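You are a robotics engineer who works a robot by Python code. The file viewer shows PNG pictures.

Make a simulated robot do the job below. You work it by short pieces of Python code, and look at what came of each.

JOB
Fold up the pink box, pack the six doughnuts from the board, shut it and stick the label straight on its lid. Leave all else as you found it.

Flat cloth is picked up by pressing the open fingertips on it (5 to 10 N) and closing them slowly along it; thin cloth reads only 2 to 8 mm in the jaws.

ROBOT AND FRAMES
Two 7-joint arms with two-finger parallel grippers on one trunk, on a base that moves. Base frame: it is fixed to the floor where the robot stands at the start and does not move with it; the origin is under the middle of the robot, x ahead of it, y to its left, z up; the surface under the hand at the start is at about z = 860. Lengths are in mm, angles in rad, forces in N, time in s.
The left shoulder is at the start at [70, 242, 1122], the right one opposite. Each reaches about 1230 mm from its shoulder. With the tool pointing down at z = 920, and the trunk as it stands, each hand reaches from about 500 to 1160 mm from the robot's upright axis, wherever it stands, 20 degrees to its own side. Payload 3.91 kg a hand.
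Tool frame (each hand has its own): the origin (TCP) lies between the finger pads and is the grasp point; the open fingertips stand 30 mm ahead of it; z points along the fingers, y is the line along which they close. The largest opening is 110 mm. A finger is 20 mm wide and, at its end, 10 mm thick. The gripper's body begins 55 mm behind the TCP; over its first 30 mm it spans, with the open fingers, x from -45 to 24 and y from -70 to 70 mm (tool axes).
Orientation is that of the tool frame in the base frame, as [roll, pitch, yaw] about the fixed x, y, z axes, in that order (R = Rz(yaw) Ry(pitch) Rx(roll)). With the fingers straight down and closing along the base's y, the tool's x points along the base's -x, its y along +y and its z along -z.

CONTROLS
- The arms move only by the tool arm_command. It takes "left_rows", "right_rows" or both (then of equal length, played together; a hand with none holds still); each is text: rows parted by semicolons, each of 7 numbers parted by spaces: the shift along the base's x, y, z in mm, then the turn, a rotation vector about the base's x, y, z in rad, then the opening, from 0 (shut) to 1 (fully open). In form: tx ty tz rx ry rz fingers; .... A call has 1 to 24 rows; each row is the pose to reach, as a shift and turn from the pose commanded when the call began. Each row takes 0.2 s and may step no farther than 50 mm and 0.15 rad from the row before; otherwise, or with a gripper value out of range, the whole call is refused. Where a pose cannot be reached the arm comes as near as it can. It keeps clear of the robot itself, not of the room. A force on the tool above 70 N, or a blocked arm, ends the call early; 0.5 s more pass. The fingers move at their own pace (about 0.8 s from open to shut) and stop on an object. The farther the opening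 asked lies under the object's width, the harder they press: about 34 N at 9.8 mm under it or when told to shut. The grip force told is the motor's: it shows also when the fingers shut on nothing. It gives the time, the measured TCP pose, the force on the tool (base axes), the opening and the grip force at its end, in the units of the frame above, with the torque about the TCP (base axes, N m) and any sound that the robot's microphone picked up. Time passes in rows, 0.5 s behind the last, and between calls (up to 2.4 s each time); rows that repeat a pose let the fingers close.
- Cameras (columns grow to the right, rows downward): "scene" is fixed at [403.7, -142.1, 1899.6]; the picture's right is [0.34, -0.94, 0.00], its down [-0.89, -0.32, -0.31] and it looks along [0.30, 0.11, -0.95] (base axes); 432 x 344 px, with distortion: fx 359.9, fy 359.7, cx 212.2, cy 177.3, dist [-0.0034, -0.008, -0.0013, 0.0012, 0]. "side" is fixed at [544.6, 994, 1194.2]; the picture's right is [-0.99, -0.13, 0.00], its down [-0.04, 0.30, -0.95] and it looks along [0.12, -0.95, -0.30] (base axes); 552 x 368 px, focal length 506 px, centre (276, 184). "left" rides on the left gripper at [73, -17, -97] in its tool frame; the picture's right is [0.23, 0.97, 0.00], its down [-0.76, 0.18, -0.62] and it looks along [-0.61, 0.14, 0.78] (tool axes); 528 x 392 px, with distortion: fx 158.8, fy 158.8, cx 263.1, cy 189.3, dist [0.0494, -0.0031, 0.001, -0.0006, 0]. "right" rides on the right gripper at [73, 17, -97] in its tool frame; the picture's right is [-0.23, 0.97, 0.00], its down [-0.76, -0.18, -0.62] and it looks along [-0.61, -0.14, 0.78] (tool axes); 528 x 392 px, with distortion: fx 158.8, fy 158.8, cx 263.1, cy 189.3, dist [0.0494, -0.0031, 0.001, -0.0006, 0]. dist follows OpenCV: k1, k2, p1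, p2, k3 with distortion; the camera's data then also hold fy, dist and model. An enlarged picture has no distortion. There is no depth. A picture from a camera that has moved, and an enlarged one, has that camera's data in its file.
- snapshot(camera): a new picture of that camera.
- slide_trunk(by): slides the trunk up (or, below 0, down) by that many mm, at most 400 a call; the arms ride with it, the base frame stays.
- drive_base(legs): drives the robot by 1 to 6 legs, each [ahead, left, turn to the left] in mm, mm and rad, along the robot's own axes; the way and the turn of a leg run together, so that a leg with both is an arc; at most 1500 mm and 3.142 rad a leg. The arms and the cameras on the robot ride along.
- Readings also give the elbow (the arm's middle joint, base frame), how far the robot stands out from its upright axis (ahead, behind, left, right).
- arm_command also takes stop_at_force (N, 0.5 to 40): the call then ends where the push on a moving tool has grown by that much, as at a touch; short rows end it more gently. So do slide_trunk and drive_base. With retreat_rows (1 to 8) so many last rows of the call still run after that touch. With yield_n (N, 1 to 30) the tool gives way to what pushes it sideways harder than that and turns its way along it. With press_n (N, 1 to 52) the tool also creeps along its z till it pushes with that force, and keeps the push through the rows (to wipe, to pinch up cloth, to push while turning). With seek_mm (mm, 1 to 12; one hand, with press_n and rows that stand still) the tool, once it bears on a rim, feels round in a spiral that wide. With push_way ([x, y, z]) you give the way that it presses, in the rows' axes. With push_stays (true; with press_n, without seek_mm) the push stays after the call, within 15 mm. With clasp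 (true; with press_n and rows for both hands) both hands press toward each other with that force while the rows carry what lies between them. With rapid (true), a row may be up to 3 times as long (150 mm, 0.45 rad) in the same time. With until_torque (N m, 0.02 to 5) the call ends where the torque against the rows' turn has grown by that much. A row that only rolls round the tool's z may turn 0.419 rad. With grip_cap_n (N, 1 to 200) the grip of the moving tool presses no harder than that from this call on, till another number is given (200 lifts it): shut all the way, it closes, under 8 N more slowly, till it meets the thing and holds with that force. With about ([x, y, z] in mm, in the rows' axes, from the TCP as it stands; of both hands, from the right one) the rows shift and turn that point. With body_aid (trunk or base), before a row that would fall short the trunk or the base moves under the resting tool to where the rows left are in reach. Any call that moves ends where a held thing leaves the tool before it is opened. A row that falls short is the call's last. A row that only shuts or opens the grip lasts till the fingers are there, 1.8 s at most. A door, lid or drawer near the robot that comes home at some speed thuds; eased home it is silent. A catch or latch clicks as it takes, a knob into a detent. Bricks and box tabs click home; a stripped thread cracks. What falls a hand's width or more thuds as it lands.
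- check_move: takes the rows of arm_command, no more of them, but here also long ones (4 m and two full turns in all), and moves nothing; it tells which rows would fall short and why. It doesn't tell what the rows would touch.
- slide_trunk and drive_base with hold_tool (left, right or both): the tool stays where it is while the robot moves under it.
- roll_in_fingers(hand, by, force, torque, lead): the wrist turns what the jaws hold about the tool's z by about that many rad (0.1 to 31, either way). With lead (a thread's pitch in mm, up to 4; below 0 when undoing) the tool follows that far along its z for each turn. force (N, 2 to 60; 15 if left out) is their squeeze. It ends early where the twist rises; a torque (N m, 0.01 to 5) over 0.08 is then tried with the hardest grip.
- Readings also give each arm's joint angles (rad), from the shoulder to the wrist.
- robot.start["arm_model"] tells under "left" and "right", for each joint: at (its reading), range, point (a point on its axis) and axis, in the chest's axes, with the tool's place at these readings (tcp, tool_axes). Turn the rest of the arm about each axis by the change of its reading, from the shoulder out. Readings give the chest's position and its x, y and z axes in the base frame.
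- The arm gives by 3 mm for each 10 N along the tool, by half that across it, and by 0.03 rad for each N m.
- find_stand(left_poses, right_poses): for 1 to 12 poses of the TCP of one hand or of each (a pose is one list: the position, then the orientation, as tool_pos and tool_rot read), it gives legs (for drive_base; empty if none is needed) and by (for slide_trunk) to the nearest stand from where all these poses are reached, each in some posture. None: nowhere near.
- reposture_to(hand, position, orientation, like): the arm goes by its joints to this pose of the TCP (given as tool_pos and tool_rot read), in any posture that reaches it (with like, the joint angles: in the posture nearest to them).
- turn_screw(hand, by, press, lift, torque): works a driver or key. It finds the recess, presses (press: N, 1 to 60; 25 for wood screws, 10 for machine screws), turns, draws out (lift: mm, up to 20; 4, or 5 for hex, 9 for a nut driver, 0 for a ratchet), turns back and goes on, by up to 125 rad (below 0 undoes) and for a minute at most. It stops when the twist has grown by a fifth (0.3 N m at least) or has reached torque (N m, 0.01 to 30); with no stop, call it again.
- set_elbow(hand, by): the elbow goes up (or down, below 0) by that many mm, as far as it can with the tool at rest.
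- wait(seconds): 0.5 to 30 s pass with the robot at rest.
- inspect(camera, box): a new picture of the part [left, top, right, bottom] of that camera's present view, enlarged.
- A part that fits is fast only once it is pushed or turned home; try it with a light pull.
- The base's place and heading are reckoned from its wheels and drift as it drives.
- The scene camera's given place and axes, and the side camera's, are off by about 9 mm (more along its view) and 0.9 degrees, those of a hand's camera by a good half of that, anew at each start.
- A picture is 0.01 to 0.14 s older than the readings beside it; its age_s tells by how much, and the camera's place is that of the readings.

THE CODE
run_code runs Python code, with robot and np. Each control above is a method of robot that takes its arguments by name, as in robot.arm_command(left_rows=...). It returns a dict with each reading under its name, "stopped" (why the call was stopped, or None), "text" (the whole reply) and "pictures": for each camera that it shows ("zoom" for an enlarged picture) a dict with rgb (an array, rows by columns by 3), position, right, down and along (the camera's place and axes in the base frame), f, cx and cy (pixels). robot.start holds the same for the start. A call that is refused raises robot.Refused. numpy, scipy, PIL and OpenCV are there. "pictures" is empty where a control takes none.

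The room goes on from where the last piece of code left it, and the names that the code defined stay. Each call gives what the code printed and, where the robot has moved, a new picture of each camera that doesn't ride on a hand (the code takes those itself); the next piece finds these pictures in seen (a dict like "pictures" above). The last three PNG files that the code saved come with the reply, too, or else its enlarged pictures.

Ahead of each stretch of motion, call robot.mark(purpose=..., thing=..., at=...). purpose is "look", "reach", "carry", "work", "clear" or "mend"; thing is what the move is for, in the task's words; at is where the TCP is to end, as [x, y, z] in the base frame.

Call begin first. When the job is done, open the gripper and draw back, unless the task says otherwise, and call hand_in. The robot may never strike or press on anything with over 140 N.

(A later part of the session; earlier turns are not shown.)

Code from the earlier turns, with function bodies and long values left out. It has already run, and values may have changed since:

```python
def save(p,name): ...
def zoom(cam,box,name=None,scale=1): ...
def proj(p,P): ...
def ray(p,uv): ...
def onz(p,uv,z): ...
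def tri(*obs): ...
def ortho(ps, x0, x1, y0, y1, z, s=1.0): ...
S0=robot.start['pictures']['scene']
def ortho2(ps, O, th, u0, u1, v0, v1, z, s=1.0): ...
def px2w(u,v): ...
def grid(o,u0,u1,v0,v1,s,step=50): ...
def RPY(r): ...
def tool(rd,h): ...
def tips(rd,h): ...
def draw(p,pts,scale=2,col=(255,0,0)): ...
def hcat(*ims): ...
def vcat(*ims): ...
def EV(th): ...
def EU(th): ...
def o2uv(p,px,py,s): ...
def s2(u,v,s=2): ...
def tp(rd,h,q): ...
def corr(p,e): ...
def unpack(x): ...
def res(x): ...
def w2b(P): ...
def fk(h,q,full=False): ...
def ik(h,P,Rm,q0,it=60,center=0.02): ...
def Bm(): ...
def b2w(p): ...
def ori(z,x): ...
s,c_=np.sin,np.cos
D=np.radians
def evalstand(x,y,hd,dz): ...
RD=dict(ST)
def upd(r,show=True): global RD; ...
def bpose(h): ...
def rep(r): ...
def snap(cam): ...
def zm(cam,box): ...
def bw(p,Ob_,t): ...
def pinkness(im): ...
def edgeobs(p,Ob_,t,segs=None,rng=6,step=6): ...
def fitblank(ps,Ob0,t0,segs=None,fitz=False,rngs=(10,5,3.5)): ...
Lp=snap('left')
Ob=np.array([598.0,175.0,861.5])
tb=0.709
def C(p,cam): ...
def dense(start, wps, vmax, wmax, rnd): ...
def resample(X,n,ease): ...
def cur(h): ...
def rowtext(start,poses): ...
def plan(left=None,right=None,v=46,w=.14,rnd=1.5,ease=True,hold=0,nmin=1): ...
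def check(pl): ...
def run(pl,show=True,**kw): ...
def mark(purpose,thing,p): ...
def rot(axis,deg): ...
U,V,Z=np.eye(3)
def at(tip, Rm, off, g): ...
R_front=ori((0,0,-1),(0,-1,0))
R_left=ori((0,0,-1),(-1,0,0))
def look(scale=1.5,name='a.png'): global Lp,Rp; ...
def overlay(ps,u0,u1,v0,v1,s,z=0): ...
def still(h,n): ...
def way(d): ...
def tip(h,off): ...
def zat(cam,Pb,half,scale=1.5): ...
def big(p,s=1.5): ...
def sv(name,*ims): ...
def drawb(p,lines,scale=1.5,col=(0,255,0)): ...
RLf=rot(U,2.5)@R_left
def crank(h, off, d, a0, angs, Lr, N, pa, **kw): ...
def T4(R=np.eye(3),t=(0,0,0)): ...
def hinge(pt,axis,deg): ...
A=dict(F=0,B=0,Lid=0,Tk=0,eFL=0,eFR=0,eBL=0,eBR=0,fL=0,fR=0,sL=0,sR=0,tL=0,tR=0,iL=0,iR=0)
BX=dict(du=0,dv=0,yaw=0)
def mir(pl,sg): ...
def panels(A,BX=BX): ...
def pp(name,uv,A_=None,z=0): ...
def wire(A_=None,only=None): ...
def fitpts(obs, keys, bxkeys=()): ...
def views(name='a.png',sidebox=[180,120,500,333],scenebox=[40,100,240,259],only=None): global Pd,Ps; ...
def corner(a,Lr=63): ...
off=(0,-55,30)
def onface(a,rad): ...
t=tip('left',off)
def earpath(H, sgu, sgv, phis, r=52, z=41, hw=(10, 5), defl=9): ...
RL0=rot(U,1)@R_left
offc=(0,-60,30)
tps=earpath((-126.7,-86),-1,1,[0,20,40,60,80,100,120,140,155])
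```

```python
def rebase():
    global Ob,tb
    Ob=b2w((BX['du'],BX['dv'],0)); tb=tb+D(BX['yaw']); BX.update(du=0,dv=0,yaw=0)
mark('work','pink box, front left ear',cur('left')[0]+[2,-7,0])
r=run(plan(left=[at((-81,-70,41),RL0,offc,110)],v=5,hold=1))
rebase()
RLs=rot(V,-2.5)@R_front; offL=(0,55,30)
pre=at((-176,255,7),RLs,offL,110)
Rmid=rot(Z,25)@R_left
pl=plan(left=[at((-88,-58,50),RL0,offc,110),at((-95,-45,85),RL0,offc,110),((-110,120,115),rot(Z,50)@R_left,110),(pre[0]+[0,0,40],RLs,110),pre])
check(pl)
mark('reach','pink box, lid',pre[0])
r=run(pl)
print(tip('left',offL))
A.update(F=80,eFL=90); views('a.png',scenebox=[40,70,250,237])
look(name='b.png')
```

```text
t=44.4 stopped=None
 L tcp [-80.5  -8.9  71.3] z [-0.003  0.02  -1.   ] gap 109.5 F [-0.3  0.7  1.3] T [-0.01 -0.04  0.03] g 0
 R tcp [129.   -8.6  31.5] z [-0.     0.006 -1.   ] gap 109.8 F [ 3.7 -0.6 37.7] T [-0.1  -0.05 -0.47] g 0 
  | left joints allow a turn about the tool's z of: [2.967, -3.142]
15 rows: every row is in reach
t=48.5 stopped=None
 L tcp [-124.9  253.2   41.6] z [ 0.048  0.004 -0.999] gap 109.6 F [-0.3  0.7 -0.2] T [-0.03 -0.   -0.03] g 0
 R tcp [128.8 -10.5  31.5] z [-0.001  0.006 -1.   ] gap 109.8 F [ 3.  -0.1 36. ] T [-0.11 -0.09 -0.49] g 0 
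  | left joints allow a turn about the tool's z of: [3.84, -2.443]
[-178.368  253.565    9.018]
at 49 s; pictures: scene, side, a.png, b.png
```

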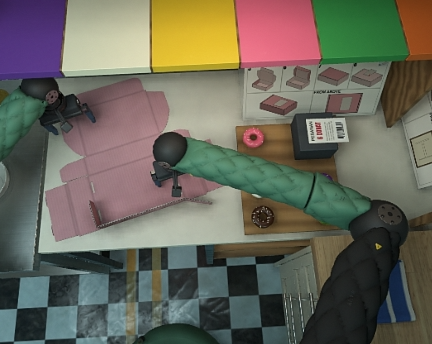

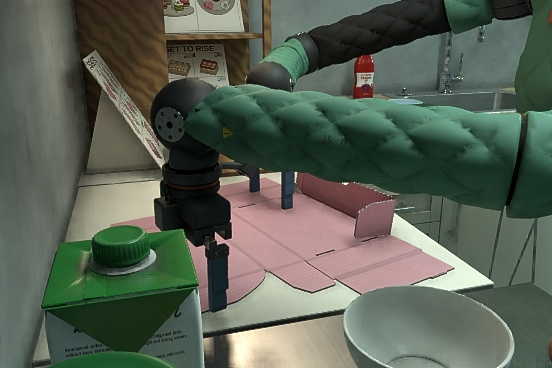

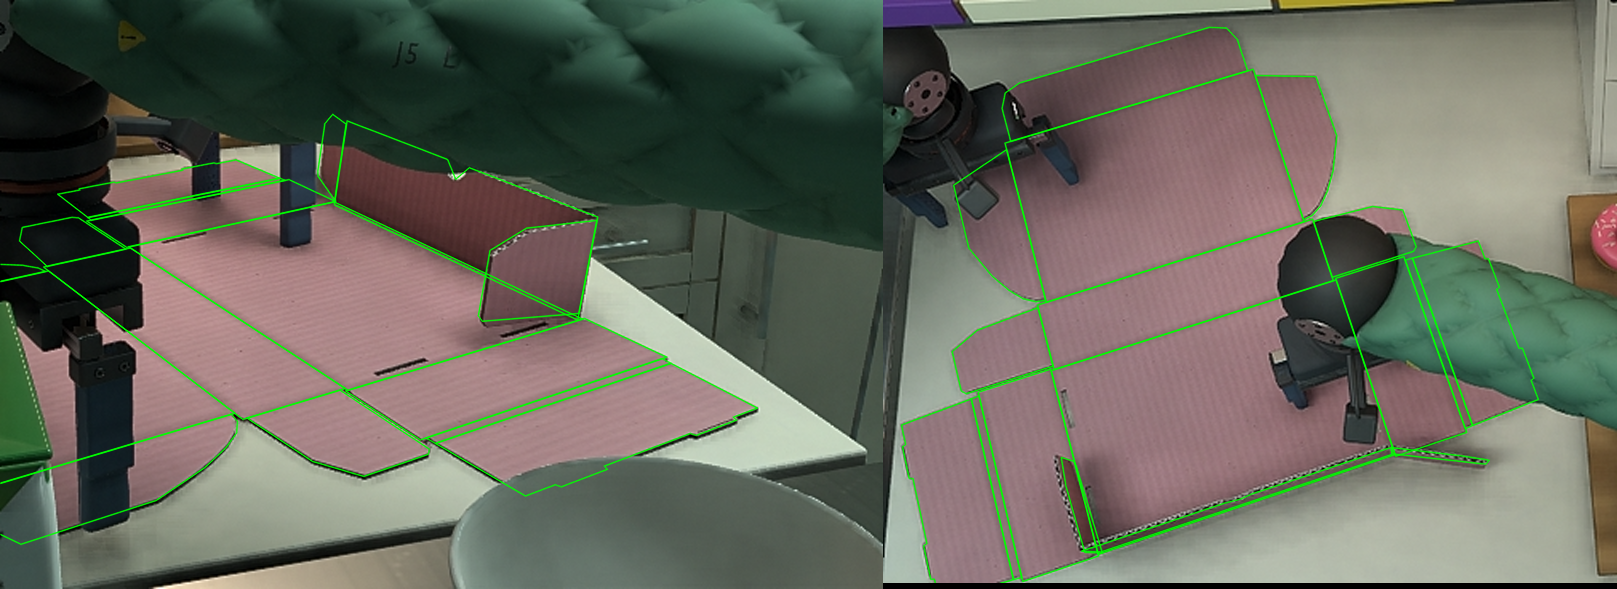

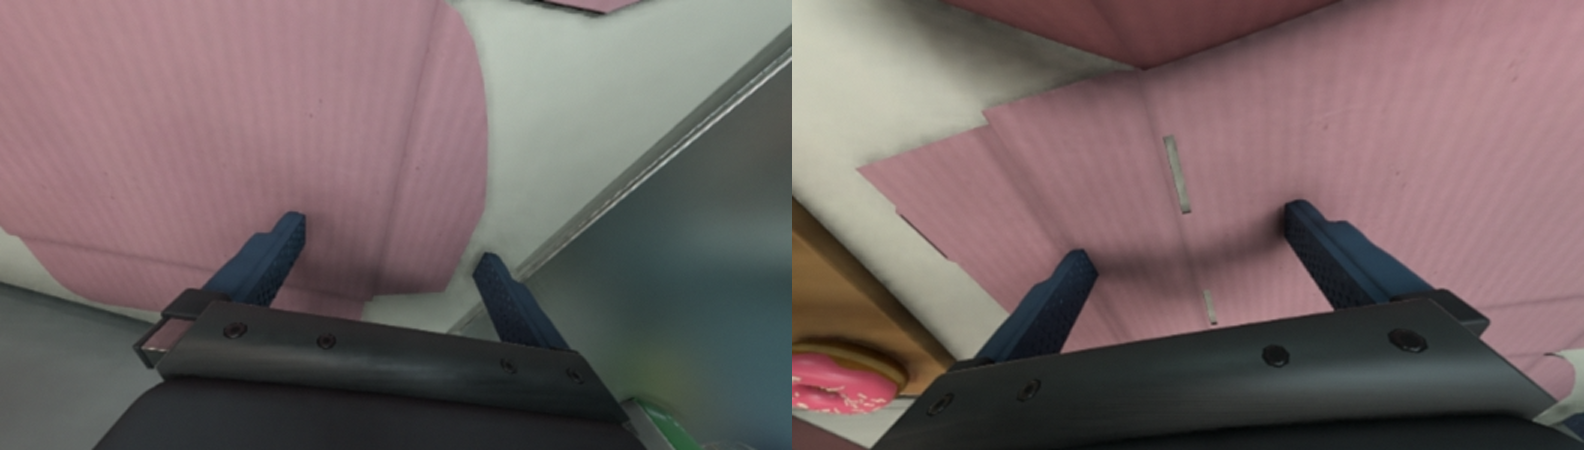

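```python
def touchdown(h,depth=16,f=3,d=(0,0,0)):
    p,Rm,g=cur(h); n=int(np.ceil(depth/3))
    return run({h:[(p+np.array(d,float)*min(1,k/2)+np.array([0,0,-3*k]),Rm,g) for k in range(1,n+1)]},stop_at_force=f)
mark('reach','pink box, lid',cur('left')[0]+[2,0,-10])
r=touchdown('left',15,3,(2,0,0))
print(tip('left',offL),tip('left',(0,-55,30)))
p,Rm,g=cur('left'); gapu=-170.6-tip('left',offL)[0]
mark('work','pink box, lid',p+[gapu,0,0])
r=run({'left':[(p+np.array([gapu*d,0,-.5]),Rm,g) for d in (.4,.8,1,1,1,1)]},press_n=7,push_way=way((1,0,0)))
t=tip('left',offL); print(t)
sv('a.png',big(zat('left',t,45)),big(zat('side',t,46)))
```

```text
t=50.0 stopped=stopped in row 5 (left hand): the force on the tool changed by as much as was asked; the commanded pose now lies on the row's line, as far along as the tool got
 L tcp [-122.7  252.9   31.4] z [ 0.046  0.001 -0.999] gap 109.6 F [-0.3 -0.2 -0.1] T [-0.01 -0.02  0.03] g 0
 R tcp [128.8 -10.5  31.5] z [-0.001  0.006 -1.   ] gap 109.8 F [ 3.1 -1.5 37.7] T [-0.14 -0.06 -0.48] g 0 
  | left joints allow a turn about the tool's z of: [3.84, -2.793] | stopped in row 5 (left hand): the force on the tool changed by as much as was asked; the commanded pose now lies on the row's line, as far along as the tool got
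[-176.282  253.087   -1.076] [-66.397 252.851   3.938]
t=51.3 stopped=None
 L tcp [-114.7  255.    30.9] z [ 0.039  0.001 -0.999] gap 109.6 F [-7.5  1.4  0.8] T [-0.    0.23 -0.04] g 0
 R tcp [128.8 -10.5  31.5] z [-0.001  0.006 -1.   ] gap 109.8 F [ 4.4 -0.9 38. ] T [-0.14 -0.05 -0.5 ] g 0 
  | left joints allow a turn about the tool's z of: [3.84, -2.793]
[-168.465  255.138   -1.2  ]
at 51 s; pictures: scene, side, a.png
```

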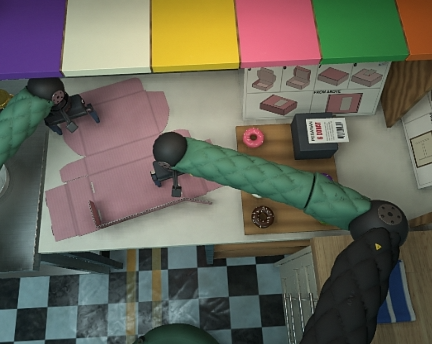

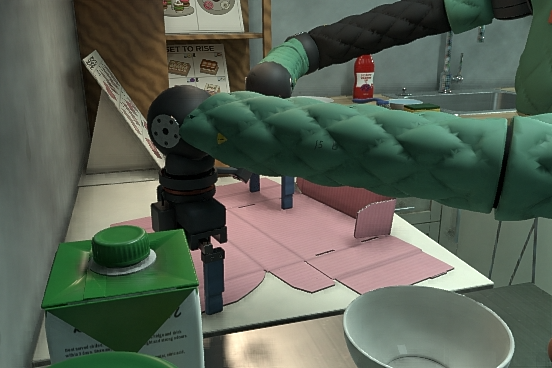

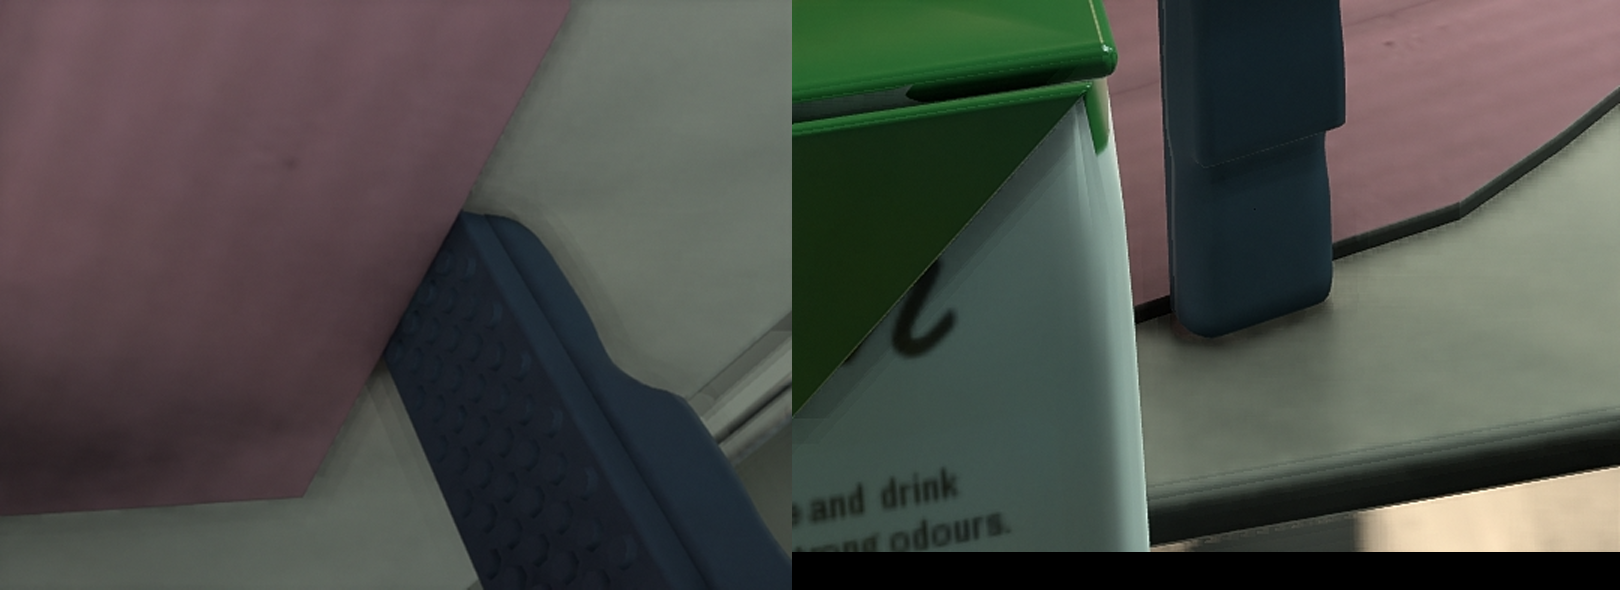

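```python
def swing(pose,pt,axis,deg):
    p,Rm,g=pose; Q=rot(axis,deg); pt=np.array(pt,float)
    return (pt+Q@(p-pt),Q@Rm,g)
P0=cur('left')
pl={'left':[swing(P0,(0,84,.2),U,a) for a in (1,3,6,10,15,20,26,32,38,43,46)]}
check(pl)
mark('work','pink box, back wall and lid',pl['left'][-1][0])
r=run(pl,press_n=7,push_way=way((1,0,0)))
t=tip('left',offL); print(t)
A.update(eFL=87,B=45)
views('a.png',sidebox=[100,100,440,327],scenebox=[40,70,250,237])
look(name='b.png')
```

```text
11 rows: every row is in reach
t=54.0 stopped=None
 L tcp [-101.8  178.5  144.1] z [ 0.051  0.718 -0.694] gap 109.6 F [ 0.4 -0.3 -0.2] T [-0.02  0.01  0.  ] g 0
 R tcp [128.9 -10.5  31.5] z [ 0.001  0.007 -1.   ] gap 109.8 F [ 3.9 -1.5 38.1] T [-0.15 -0.06 -0.52] g 0 
  | left joints allow a turn about the tool's z of: [5.061, -2.618]
[-155.174  202.329  121.581]
at 54 s; pictures: scene, side, a.png, b.png
```

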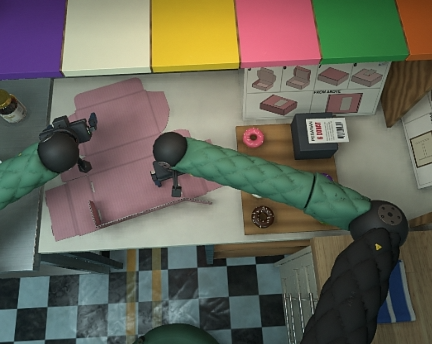

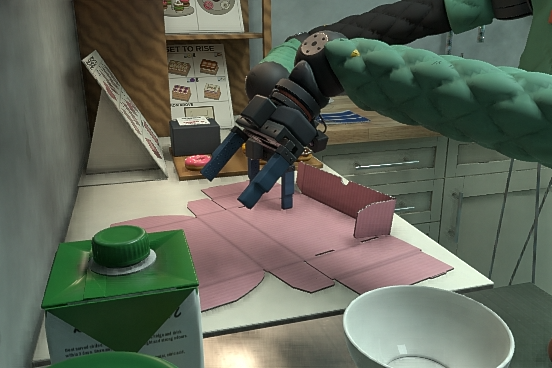

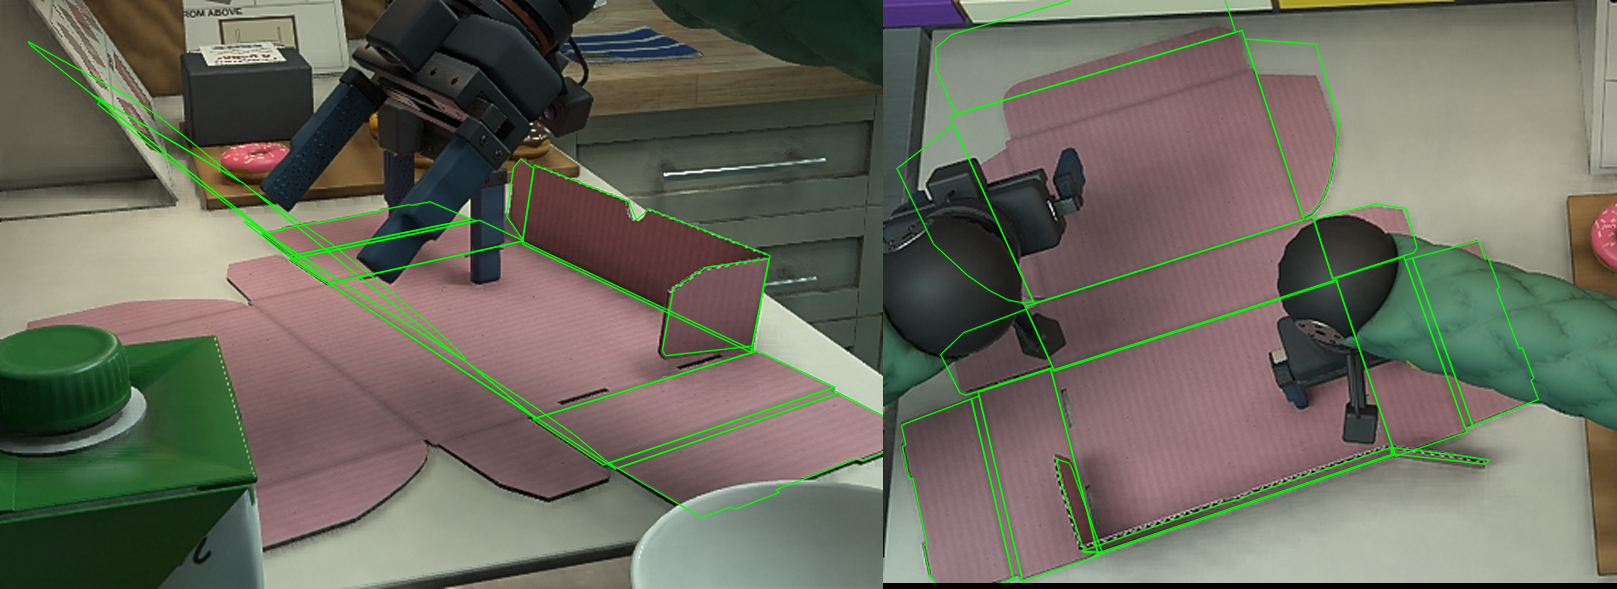

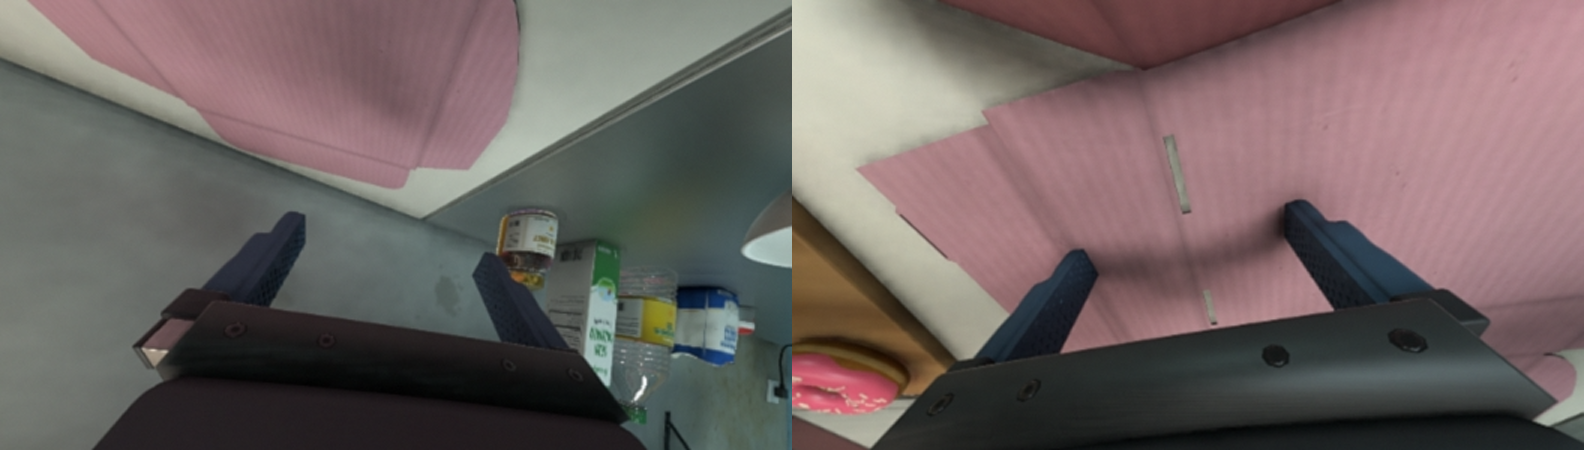

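```python
pre=at((-175,255,2.5),RLs,offL,110)
mark('mend','pink box, lid',pre[0])
r=run(plan(left=[at((-178,250,35),rot(U,8)@RLs,offL,110),pre],v=40))
print(tip('left',offL))
r=touchdown('left',12,3)
print(tip('left',offL),tip('left',(0,-55,30)))
p,Rm,g=cur('left'); gapu=-169.5-tip('left',offL)[0]
r=run({'left':[(p+np.array([gapu*d,0,-.6]),Rm,g) for d in (.5,.9,1.1,1.1,1.1,1.1)]},press_n=11,push_way=way((1,0,0)))
t=tip('left',offL); print(t); T_0=t.copy()
def crank2(h,d,a0,angs,Lr,N,pa,extra=1.5,**kw):
    p,Rm,g=cur(h); d=np.array(d,float); n=len(angs)
    f=lambda a,e: (Lr-e)*(-c_(D(a))*d+s(D(a))*Z)
    return run({h:[(p+f(a,extra*(i+1)/n)-f(a0,0),Rm,g) for i,a in enumerate(angs)]},press_n=N,push_way=way(d*c_(D(pa))-Z*s(D(pa))),**kw)
mark('work','pink box, lid',cur('left')[0]+[4,0,17])
r=crank2('left',U,0,(3,7,12,18),53,11,5,extra=1)
t=tip('left',offL); print(t,t-T_0)
sv('a.png',big(zat('left',t,60)),big(zat('side',t,70)))
```

```text
t=55.9 stopped=None
 L tcp [-124.3  254.4   37.6] z [ 0.041  0.002 -0.999] gap 109.6 F [-0.7 -0.2  0.3] T [0.02 0.02 0.01] g 0
 R tcp [128.9 -10.5  31.5] z [ 0.001  0.007 -1.   ] gap 109.8 F [ 4.1  0.7 35.7] T [-0.09 -0.07 -0.52] g 0 
  | left joints allow a turn about the tool's z of: [3.84, -2.793]
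[-178.077  254.274    5.393]
t=57.1 stopped=stopped in row 4 (left hand): the force on the tool changed by as much as was asked; the commanded pose now lies on the row's line, as far along as the tool got
 L tcp [-121.7  256.2   31. ] z [ 0.042  0.006 -0.999] gap 109.6 F [1.  1.  0.8] T [0.01 0.06 0.  ] g 0
 R tcp [128.9 -10.5  31.5] z [ 0.001  0.007 -1.   ] gap 109.8 F [ 3.1 -0.7 36.9] T [-0.1  -0.09 -0.46] g 0 
  | left joints allow a turn about the tool's z of: [3.84, -2.793] | stopped in row 4 (left hand): the force on the tool changed by as much as was asked; the commanded pose now lies on the row's line, as far along as the tool got
[-175.379  256.168   -1.26 ] [-65.475 256.679   3.313]
t=58.5 stopped=None
 L tcp [-114.2  256.5   30. ] z [ 0.027  0.003 -1.   ] gap 109.6 F [-9.7  1.9 -0.4] T [ 0.02  0.35 -0.13] g 0
 R tcp [129.  -10.4  31.5] z [-0.001  0.005 -1.   ] gap 109.8 F [ 5.1 -1.6 37.3] T [-0.11 -0.05 -0.58] g 0 
  | left joints allow a turn about the tool's z of: [4.014, -2.793]
[-168.418  256.283   -1.452]
t=59.8 stopped=None
 L tcp [-110.1  257.2   47.3] z [ 0.03   0.006 -1.   ] gap 109.6 F [-10.5   3.5  -0.1] T [ 0.12  0.29 -0.25] g 0
 R tcp [129.2 -10.4  31.5] z [ 0.002  0.006 -1.   ] gap 109.8 F [ 7.4 -0.9 36.6] T [-0.14 -0.03 -0.72] g 0 
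  | left joints allow a turn about the tool's z of: [4.014, -2.443]
[-164.205  257.292   15.686] [ 4.213  1.009 17.138]
at 60 s; pictures: scene, side, a.png
```

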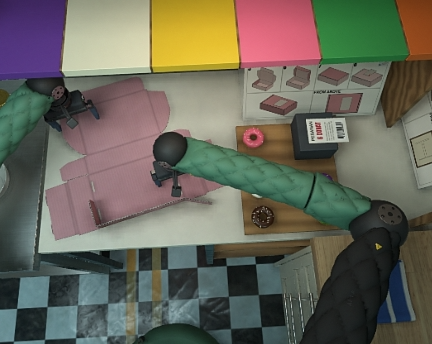

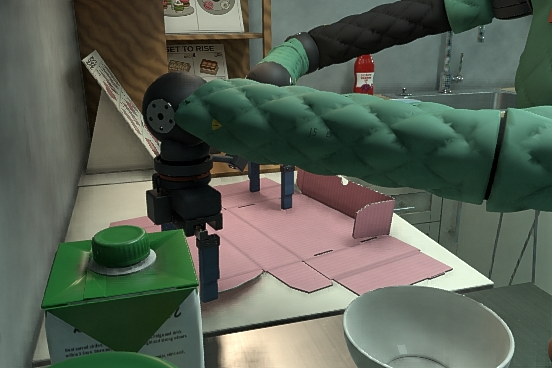

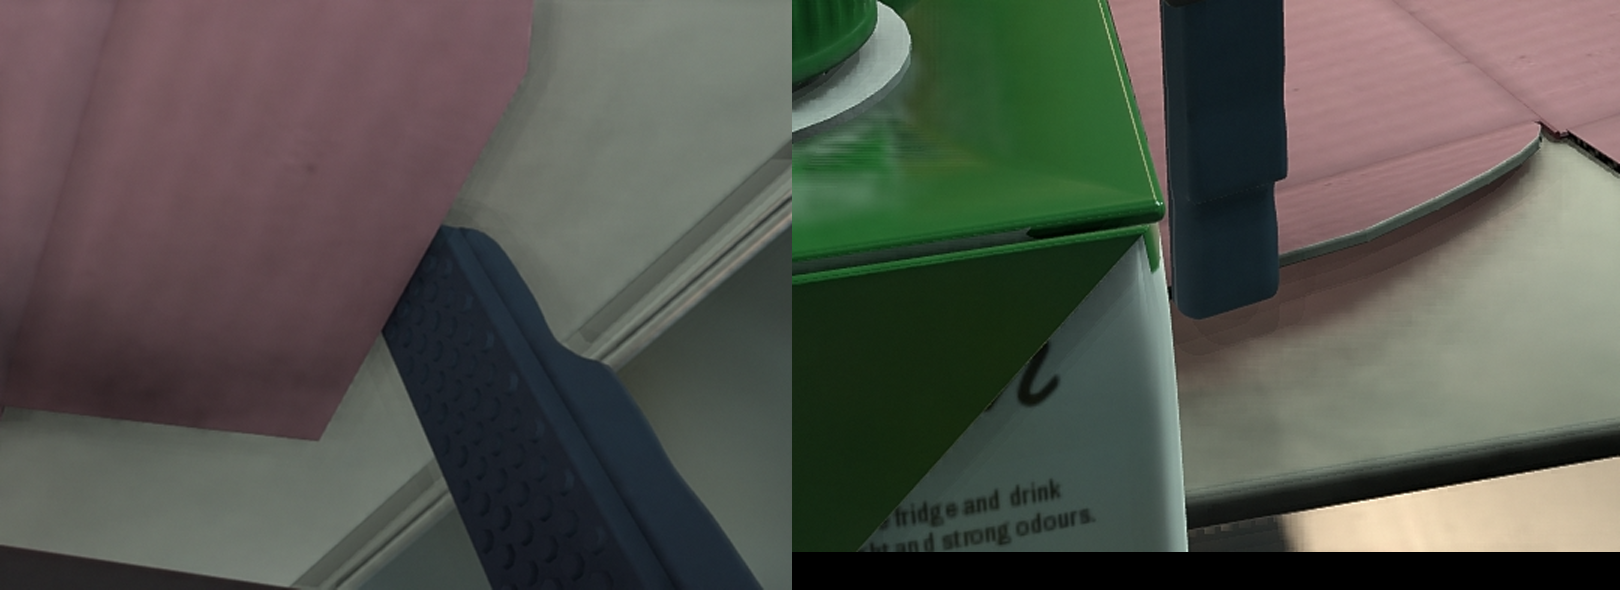

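```python
mark('work','pink box, lid',cur('left')[0]+[13,0,20])
r=crank2('left',U,19,(24,30,36,41,46),53,8,25,extra=.5)
t=tip('left',offL); print(t,t-T_0)
RLsc=rot(V,-55)@R_front
pl=plan(left=[at(t+[-10,0,-8],rot(V,-8)@R_front,offL,110),at((-180,250,18),rot(V,-30)@R_front,offL,110),at((-176,250,12),RLsc,offL,110)],v=25)
check(pl)
mark('reach','pink box, lid',pl['left'][-1][0])
r=run(pl)
t=tip('left',offL); print(t,'elbow',w2b(RD['left_elbow']),RD['left_joint angles'])
A.update(B=0,fL=24)
views('a.png',sidebox=[100,130,440,357],scenebox=[20,70,230,237])
sv('b.png',big(zat('left',t,70)),big(zat('side',t,70)))
```

```text
t=61.3 stopped=None
 L tcp [-96.2 257.6  69.2] z [ 0.03   0.006 -1.   ] gap 109.6 F [-5.4  2.1  2.5] T [ 0.04  0.32 -0.17] g 0
 R tcp [129.3 -10.4  31.5] z [-0.001  0.008 -1.   ] gap 109.8 F [ 4.4 -0.6 37.2] T [-0.1  -0.1  -0.74] g 0 
  | left joints allow a turn about the tool's z of: [4.014, -2.443]
[-150.251  257.708   37.586] [18.167  1.425 39.038]
9 rows: every row is in reach
t=63.5 stopped=None
 L tcp [-168.   248.3   73.6] z [ 0.824 -0.005 -0.567] gap 109.6 F [-0.2 -0.9  0.1] T [ 0.02 -0.01  0.  ] g 0
 R tcp [129.2 -10.4  31.5] z [ 0.002  0.006 -1.   ] gap 109.8 F [ 6.5 -1.4 37.4] T [-0.15 -0.01 -0.72] g 0 
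  | left joints allow a turn about the tool's z of: [3.491, -2.443]
[-174.505  248.017   11.289] elbow [-608.237 -166.607  109.9  ] [0.806, 0.595, -0.707, 1.414, 1.677, -1.18, 0.579]
at 64 s; pictures: scene, side, a.png, b.png
```

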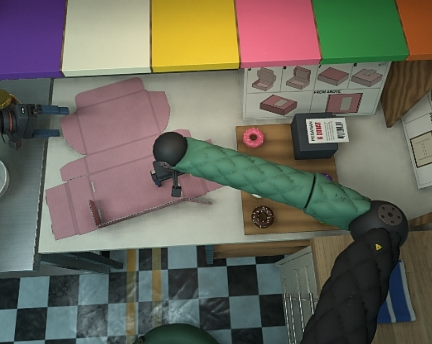

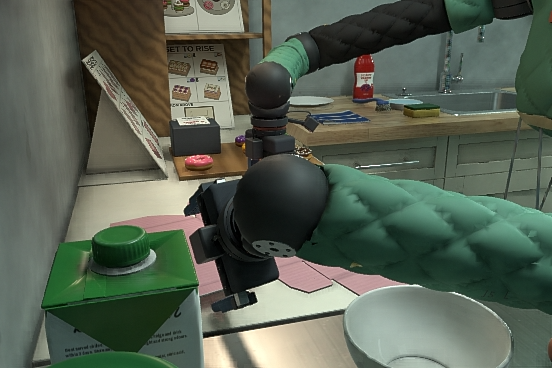

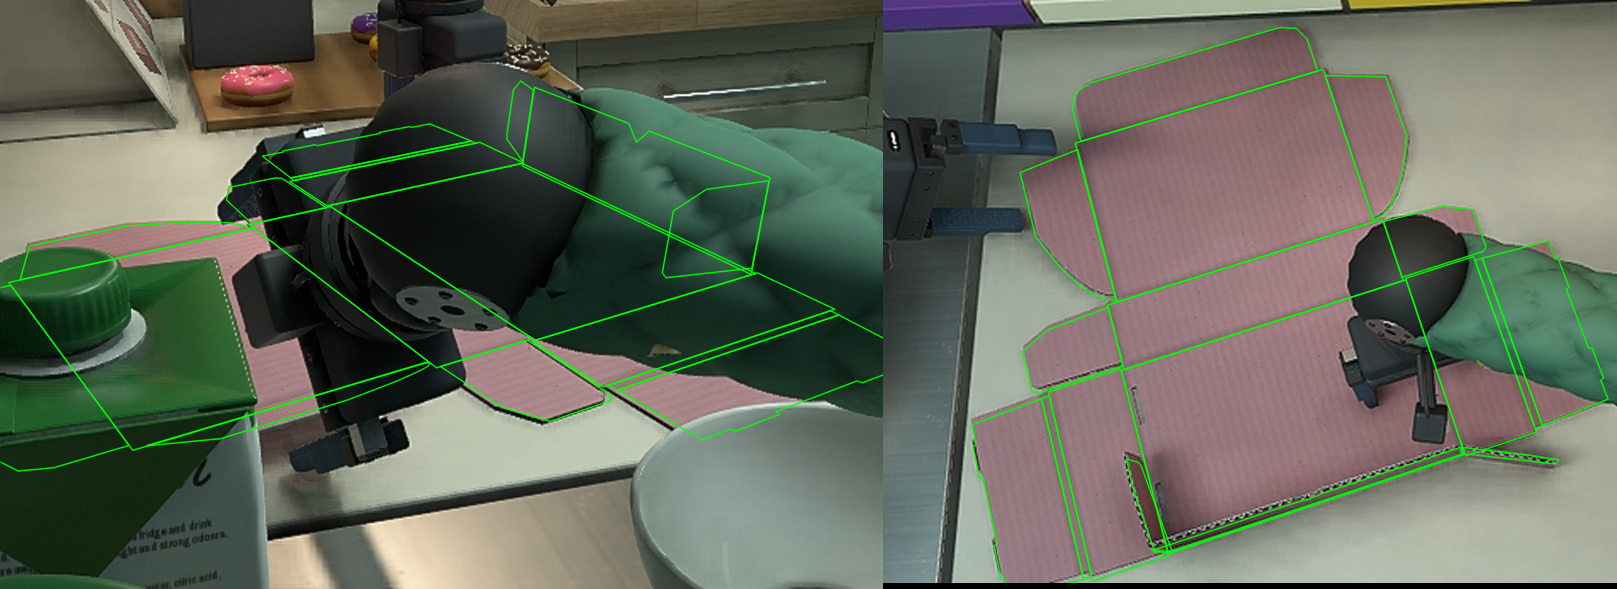

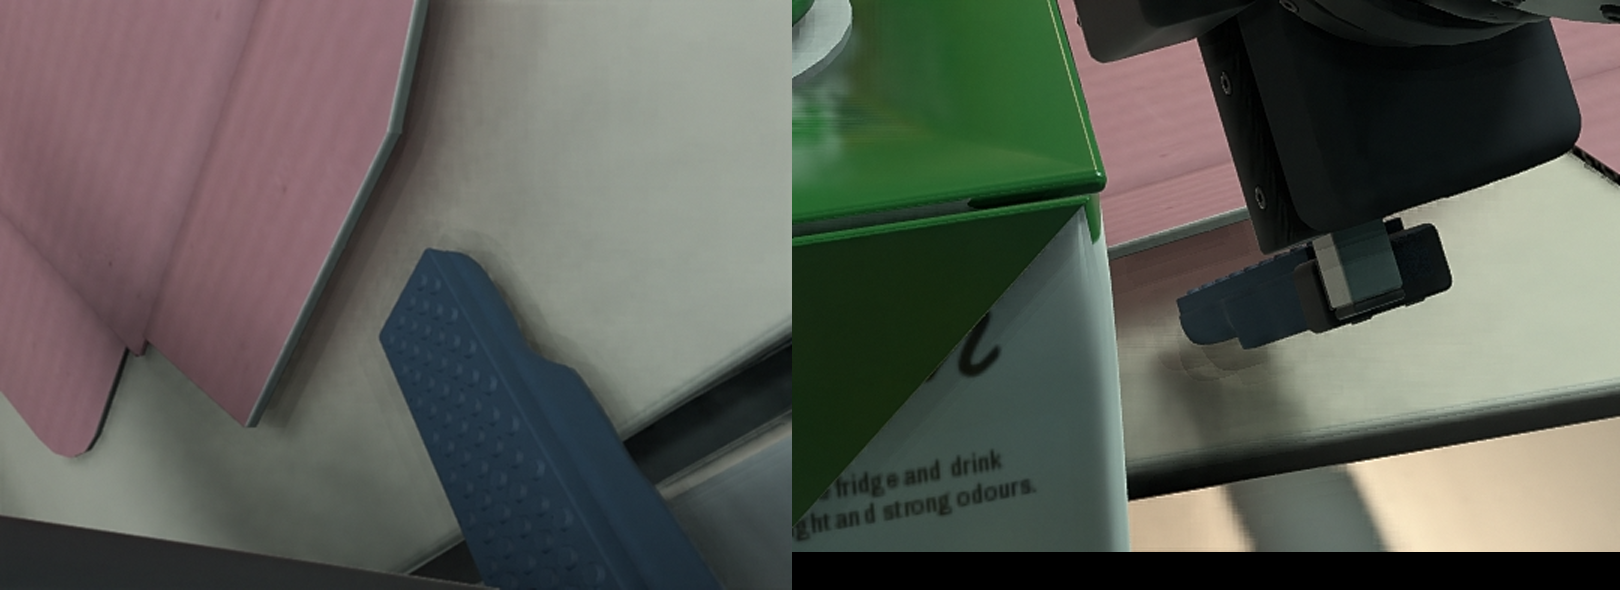

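```python
offS=(0,55,6)
def lidpose(th_,nrm=30,rho=168,u=-160,k=.58):
    a=D(th_); Rm=rot(U,k*th_)@RLsc
    return at((u,84+rho*c_(a)-nrm*s(a),rho*s(a)+nrm*c_(a)),Rm,offS,110)
wp=[at((-162,250,9.8),RLsc,offL,110),at((-142,252,9.8),RLsc,offL,110)]
mark('reach','pink box, lid',wp[-1][0])
r=run(plan(left=wp,v=12))
t=tip('left',offL); print(t)
sv('b.png',big(zat('left',t,70)),big(zat('side',t,70)))
pl=plan(left=[lidpose(a) for a in (0,8,16,25,35,45,55,65,75,82)],v=26,rnd=.5)
check(pl)
mark('work','pink box, back wall and lid',pl['left'][-1][0])
r=run(pl)
print('elbow',w2b(RD['left_elbow']),RD['left_joint angles'])
A.update(B=80,fL=33)
views('a.png',sidebox=[100,60,480,313],scenebox=[20,70,250,253])
look(name='c.png')
```

```text
t=64.6 stopped=None
 L tcp [-133.3  253.6   71.8] z [ 0.82   0.007 -0.572] gap 109.6 F [ 0.1 -0.8 -1.2] T [ 0.04 -0.02  0.  ] g 0
 R tcp [129.2 -10.4  31.5] z [ 0.002  0.006 -1.   ] gap 109.8 F [ 6.  -0.9 38.3] T [-0.09 -0.   -0.68] g 0 
  | left joints allow a turn about the tool's z of: [3.491, -2.443]
[-140.156  253.777    9.528]
13 rows: every row is in reach
t=67.6 stopped=None
 L tcp [-135.3   41.5  204. ] z [ 0.818  0.428 -0.385] gap 109.6 F [-2.   1.8  0.8] T [0.16 0.13 0.04] g 0
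 R tcp [128.9 -10.5  31.5] z [ 0.001  0.006 -1.   ] gap 109.8 F [ 6.5 -1.7 36.8] T [-0.15 -0.01 -0.52] g 0 
  | left joints allow a turn about the tool's z of: [6.109, -2.967]
elbow [-713.355 -248.16    98.1  ] [0.607, 0.801, -0.682, 2.19, 0.956, -0.798, 0.768]
at 68 s; pictures: scene, side, b.png, a.png, c.png
```

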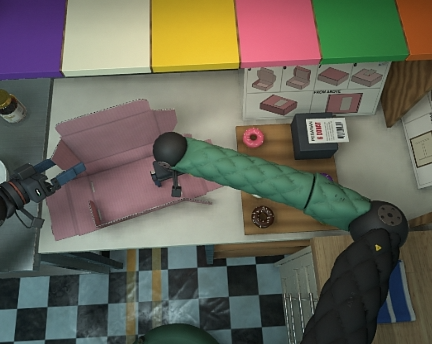

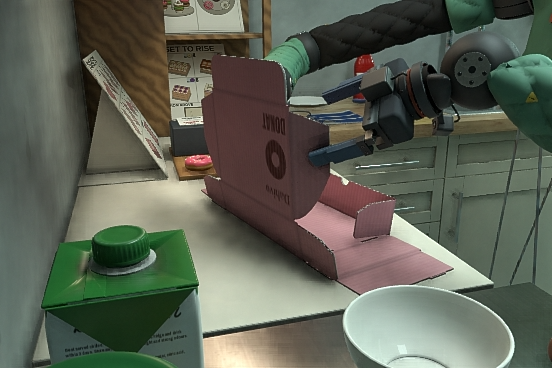

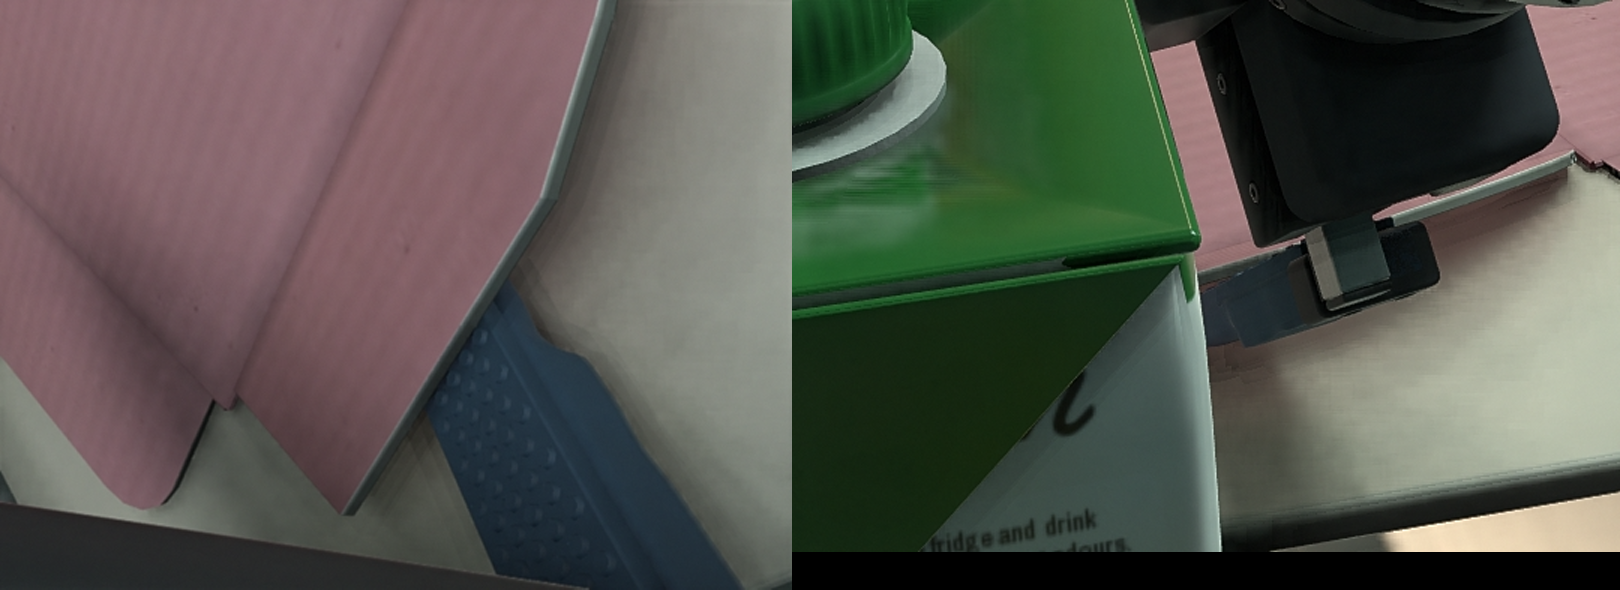

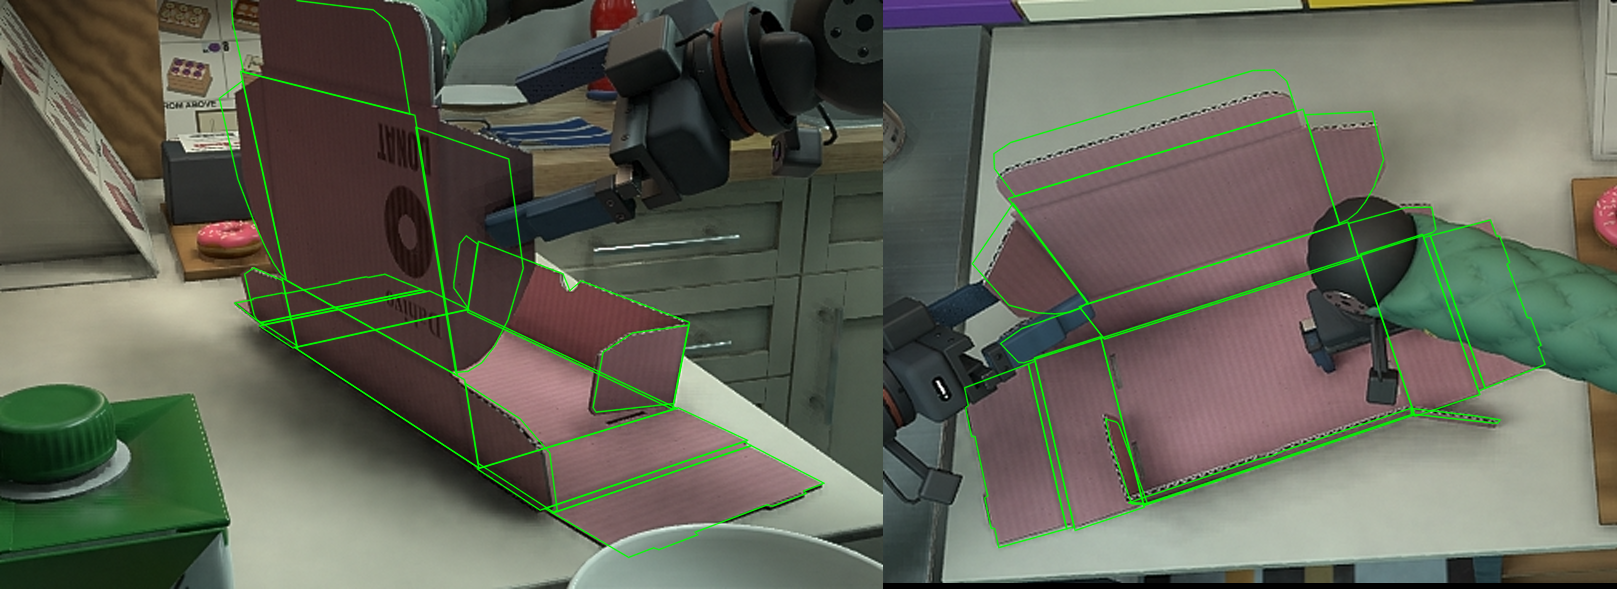

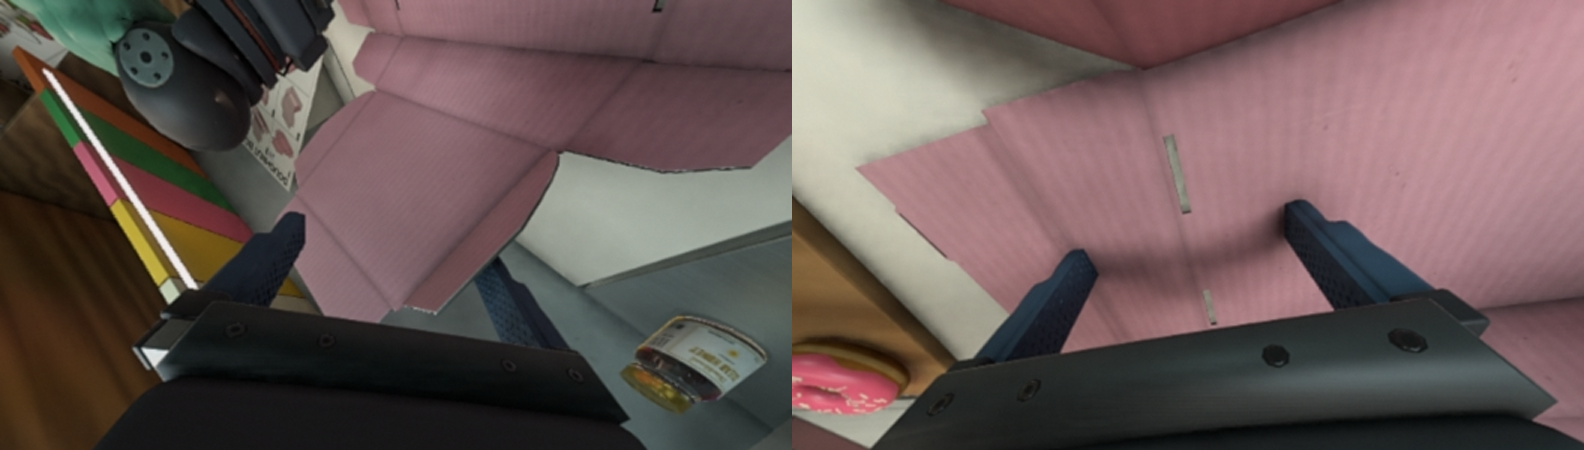

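```python
print('awning',tri((Lp,s2(113,203,1.5)),(C(S0,'scene'),(240,67))), tri((Lp,s2(80,148,1.5)),(C(S0,'scene'),(321,63))))
RRt=rot(V,40)@R_front
p,Rm,g=cur('right')
mark('work','pink box, back wall and lid',lidpose(42)[0])
r=run(plan(left=[lidpose(a) for a in (70,55,40)],v=32,rnd=.5))
hold=at((186,-12,6),RRt,(0,-10,30),0)
pl=plan(right=[(p+[0,0,22],Rm,110),(p+[45,0,22],rot(V,15)@R_front,50),hold],v=40)
check(pl)
mark('reach','pink box, hold it down',hold[0])
r=run(pl)
r=run(still('right',6),press_n=22,push_way=[0,0,-1],push_stays=True)
print(tip('right',(0,-10,30)))
A.update(B=40,fL=24)
views('a.png',sidebox=[60,60,480,340],scenebox=[20,70,270,269])
```

```text
awning (array([ 810.747,  -40.426, 1287.589]), [0.20191101047256255, 0.2019110104724601]) (array([ 875.418, -183.831, 1289.39 ]), [2.86415961925596, 2.8641596192561543])
t=69.3 stopped=None
 L tcp [-131.7  173.8  173.9] z [ 0.822  0.216 -0.527] gap 109.6 F [ 0.   0.6 -1.1] T [0.03 0.   0.01] g 0
 R tcp [128.8 -10.4  31.5] z [ 0.001  0.006 -1.   ] gap 109.8 F [ 5.5 -0.4 36.4] T [-0.12 -0.08 -0.52] g 0 
  | left joints allow a turn about the tool's z of: [3.665, -2.793]
7 rows: every row is in reach
t=71.1 stopped=None
 L tcp [-132.7  173.8  174.3] z [ 0.822  0.215 -0.527] gap 109.6 F [ 0.3  0.  -0.5] T [0.   0.   0.02] g 0
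 R tcp [194.9 -13.1  28.4] z [-0.656  0.001 -0.755] gap 0.2 F [-5.5  3.4 23.1] T [0.05 0.45 0.09] g 26 
  | right joints allow a turn about the tool's z of: [5.934, -0.175]
t=72.6 stopped=None
 L tcp [-132.4  173.9  174.2] z [ 0.821  0.217 -0.528] gap 109.6 F [ 0.2 -0.1 -0.8] T [0.01 0.   0.  ] g 0
 R tcp [195.  -13.3  28.6] z [-0.655  0.004 -0.756] gap 0.2 F [-7.2  2.9 23.1] T [0.07 0.54 0.02] g 26 
  | right joints allow a turn about the tool's z of: [5.934, -0.175]
[182.937 -12.927  -0.621]
at 73 s; pictures: scene, side, a.png
```

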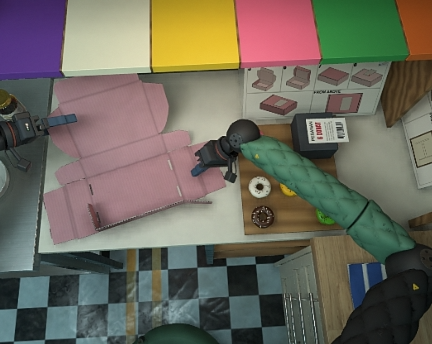

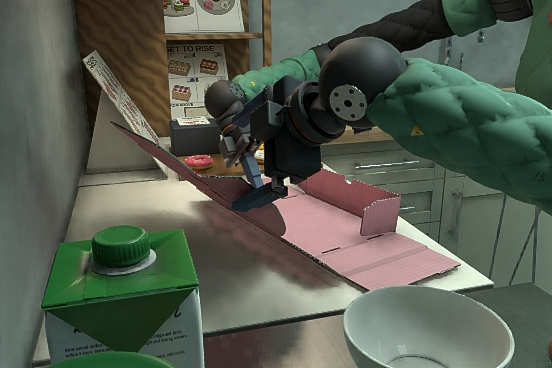

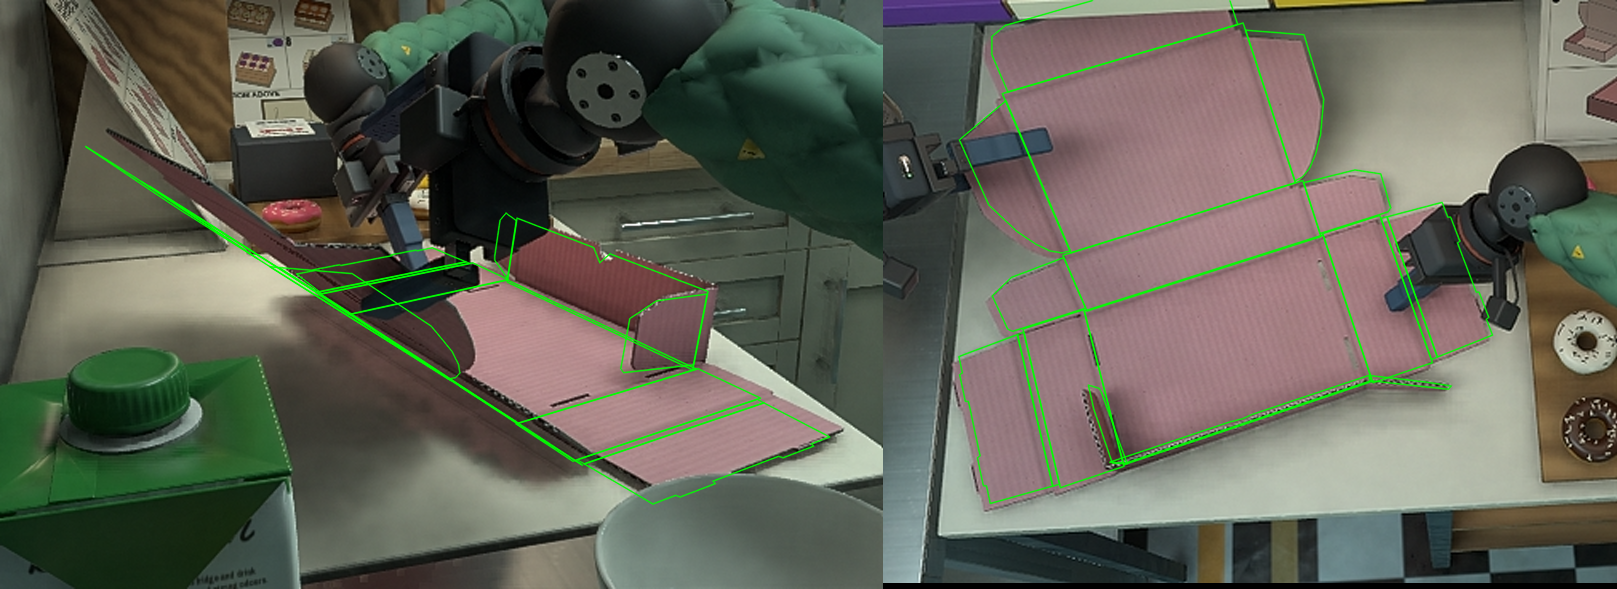

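```python
pl=plan(left=[lidpose(a) for a in (50,60,72,85,98,110,122,132)],v=30,rnd=.5)
check(pl)
mark('work','pink box, back wall and lid',pl['left'][-1][0])
r=run(pl)
print('elbow',w2b(RD['left_elbow']),RD['left_joint angles'])
A.update(B=128,Lid=4,fL=36)
views('a.png',sidebox=[160,80,540,333],scenebox=[20,100,270,299])
look(name='c.png')
```

```text
12 rows: every row is in reach
t=75.3 stopped=None
 L tcp [-134.1  -98.6  116.8] z [ 0.815  0.565 -0.131] gap 109.6 F [-0.9  0.1  1. ] T [0.03 0.02 0.02] g 0
 R tcp [196.2 -16.4  26.7] z [-0.655  0.002 -0.756] gap 0.2 F [-5.   2.2 23.2] T [ 0.06  0.48 -0.01] g 26 
  | left joints allow a turn about the tool's z of: [5.411, -2.967]
elbow [-726.352 -410.233    8.3  ] [0.141, 0.759, -0.639, 2.388, 0.248, -0.513, 0.649]
at 75 s; pictures: scene, side, a.png, c.png
```

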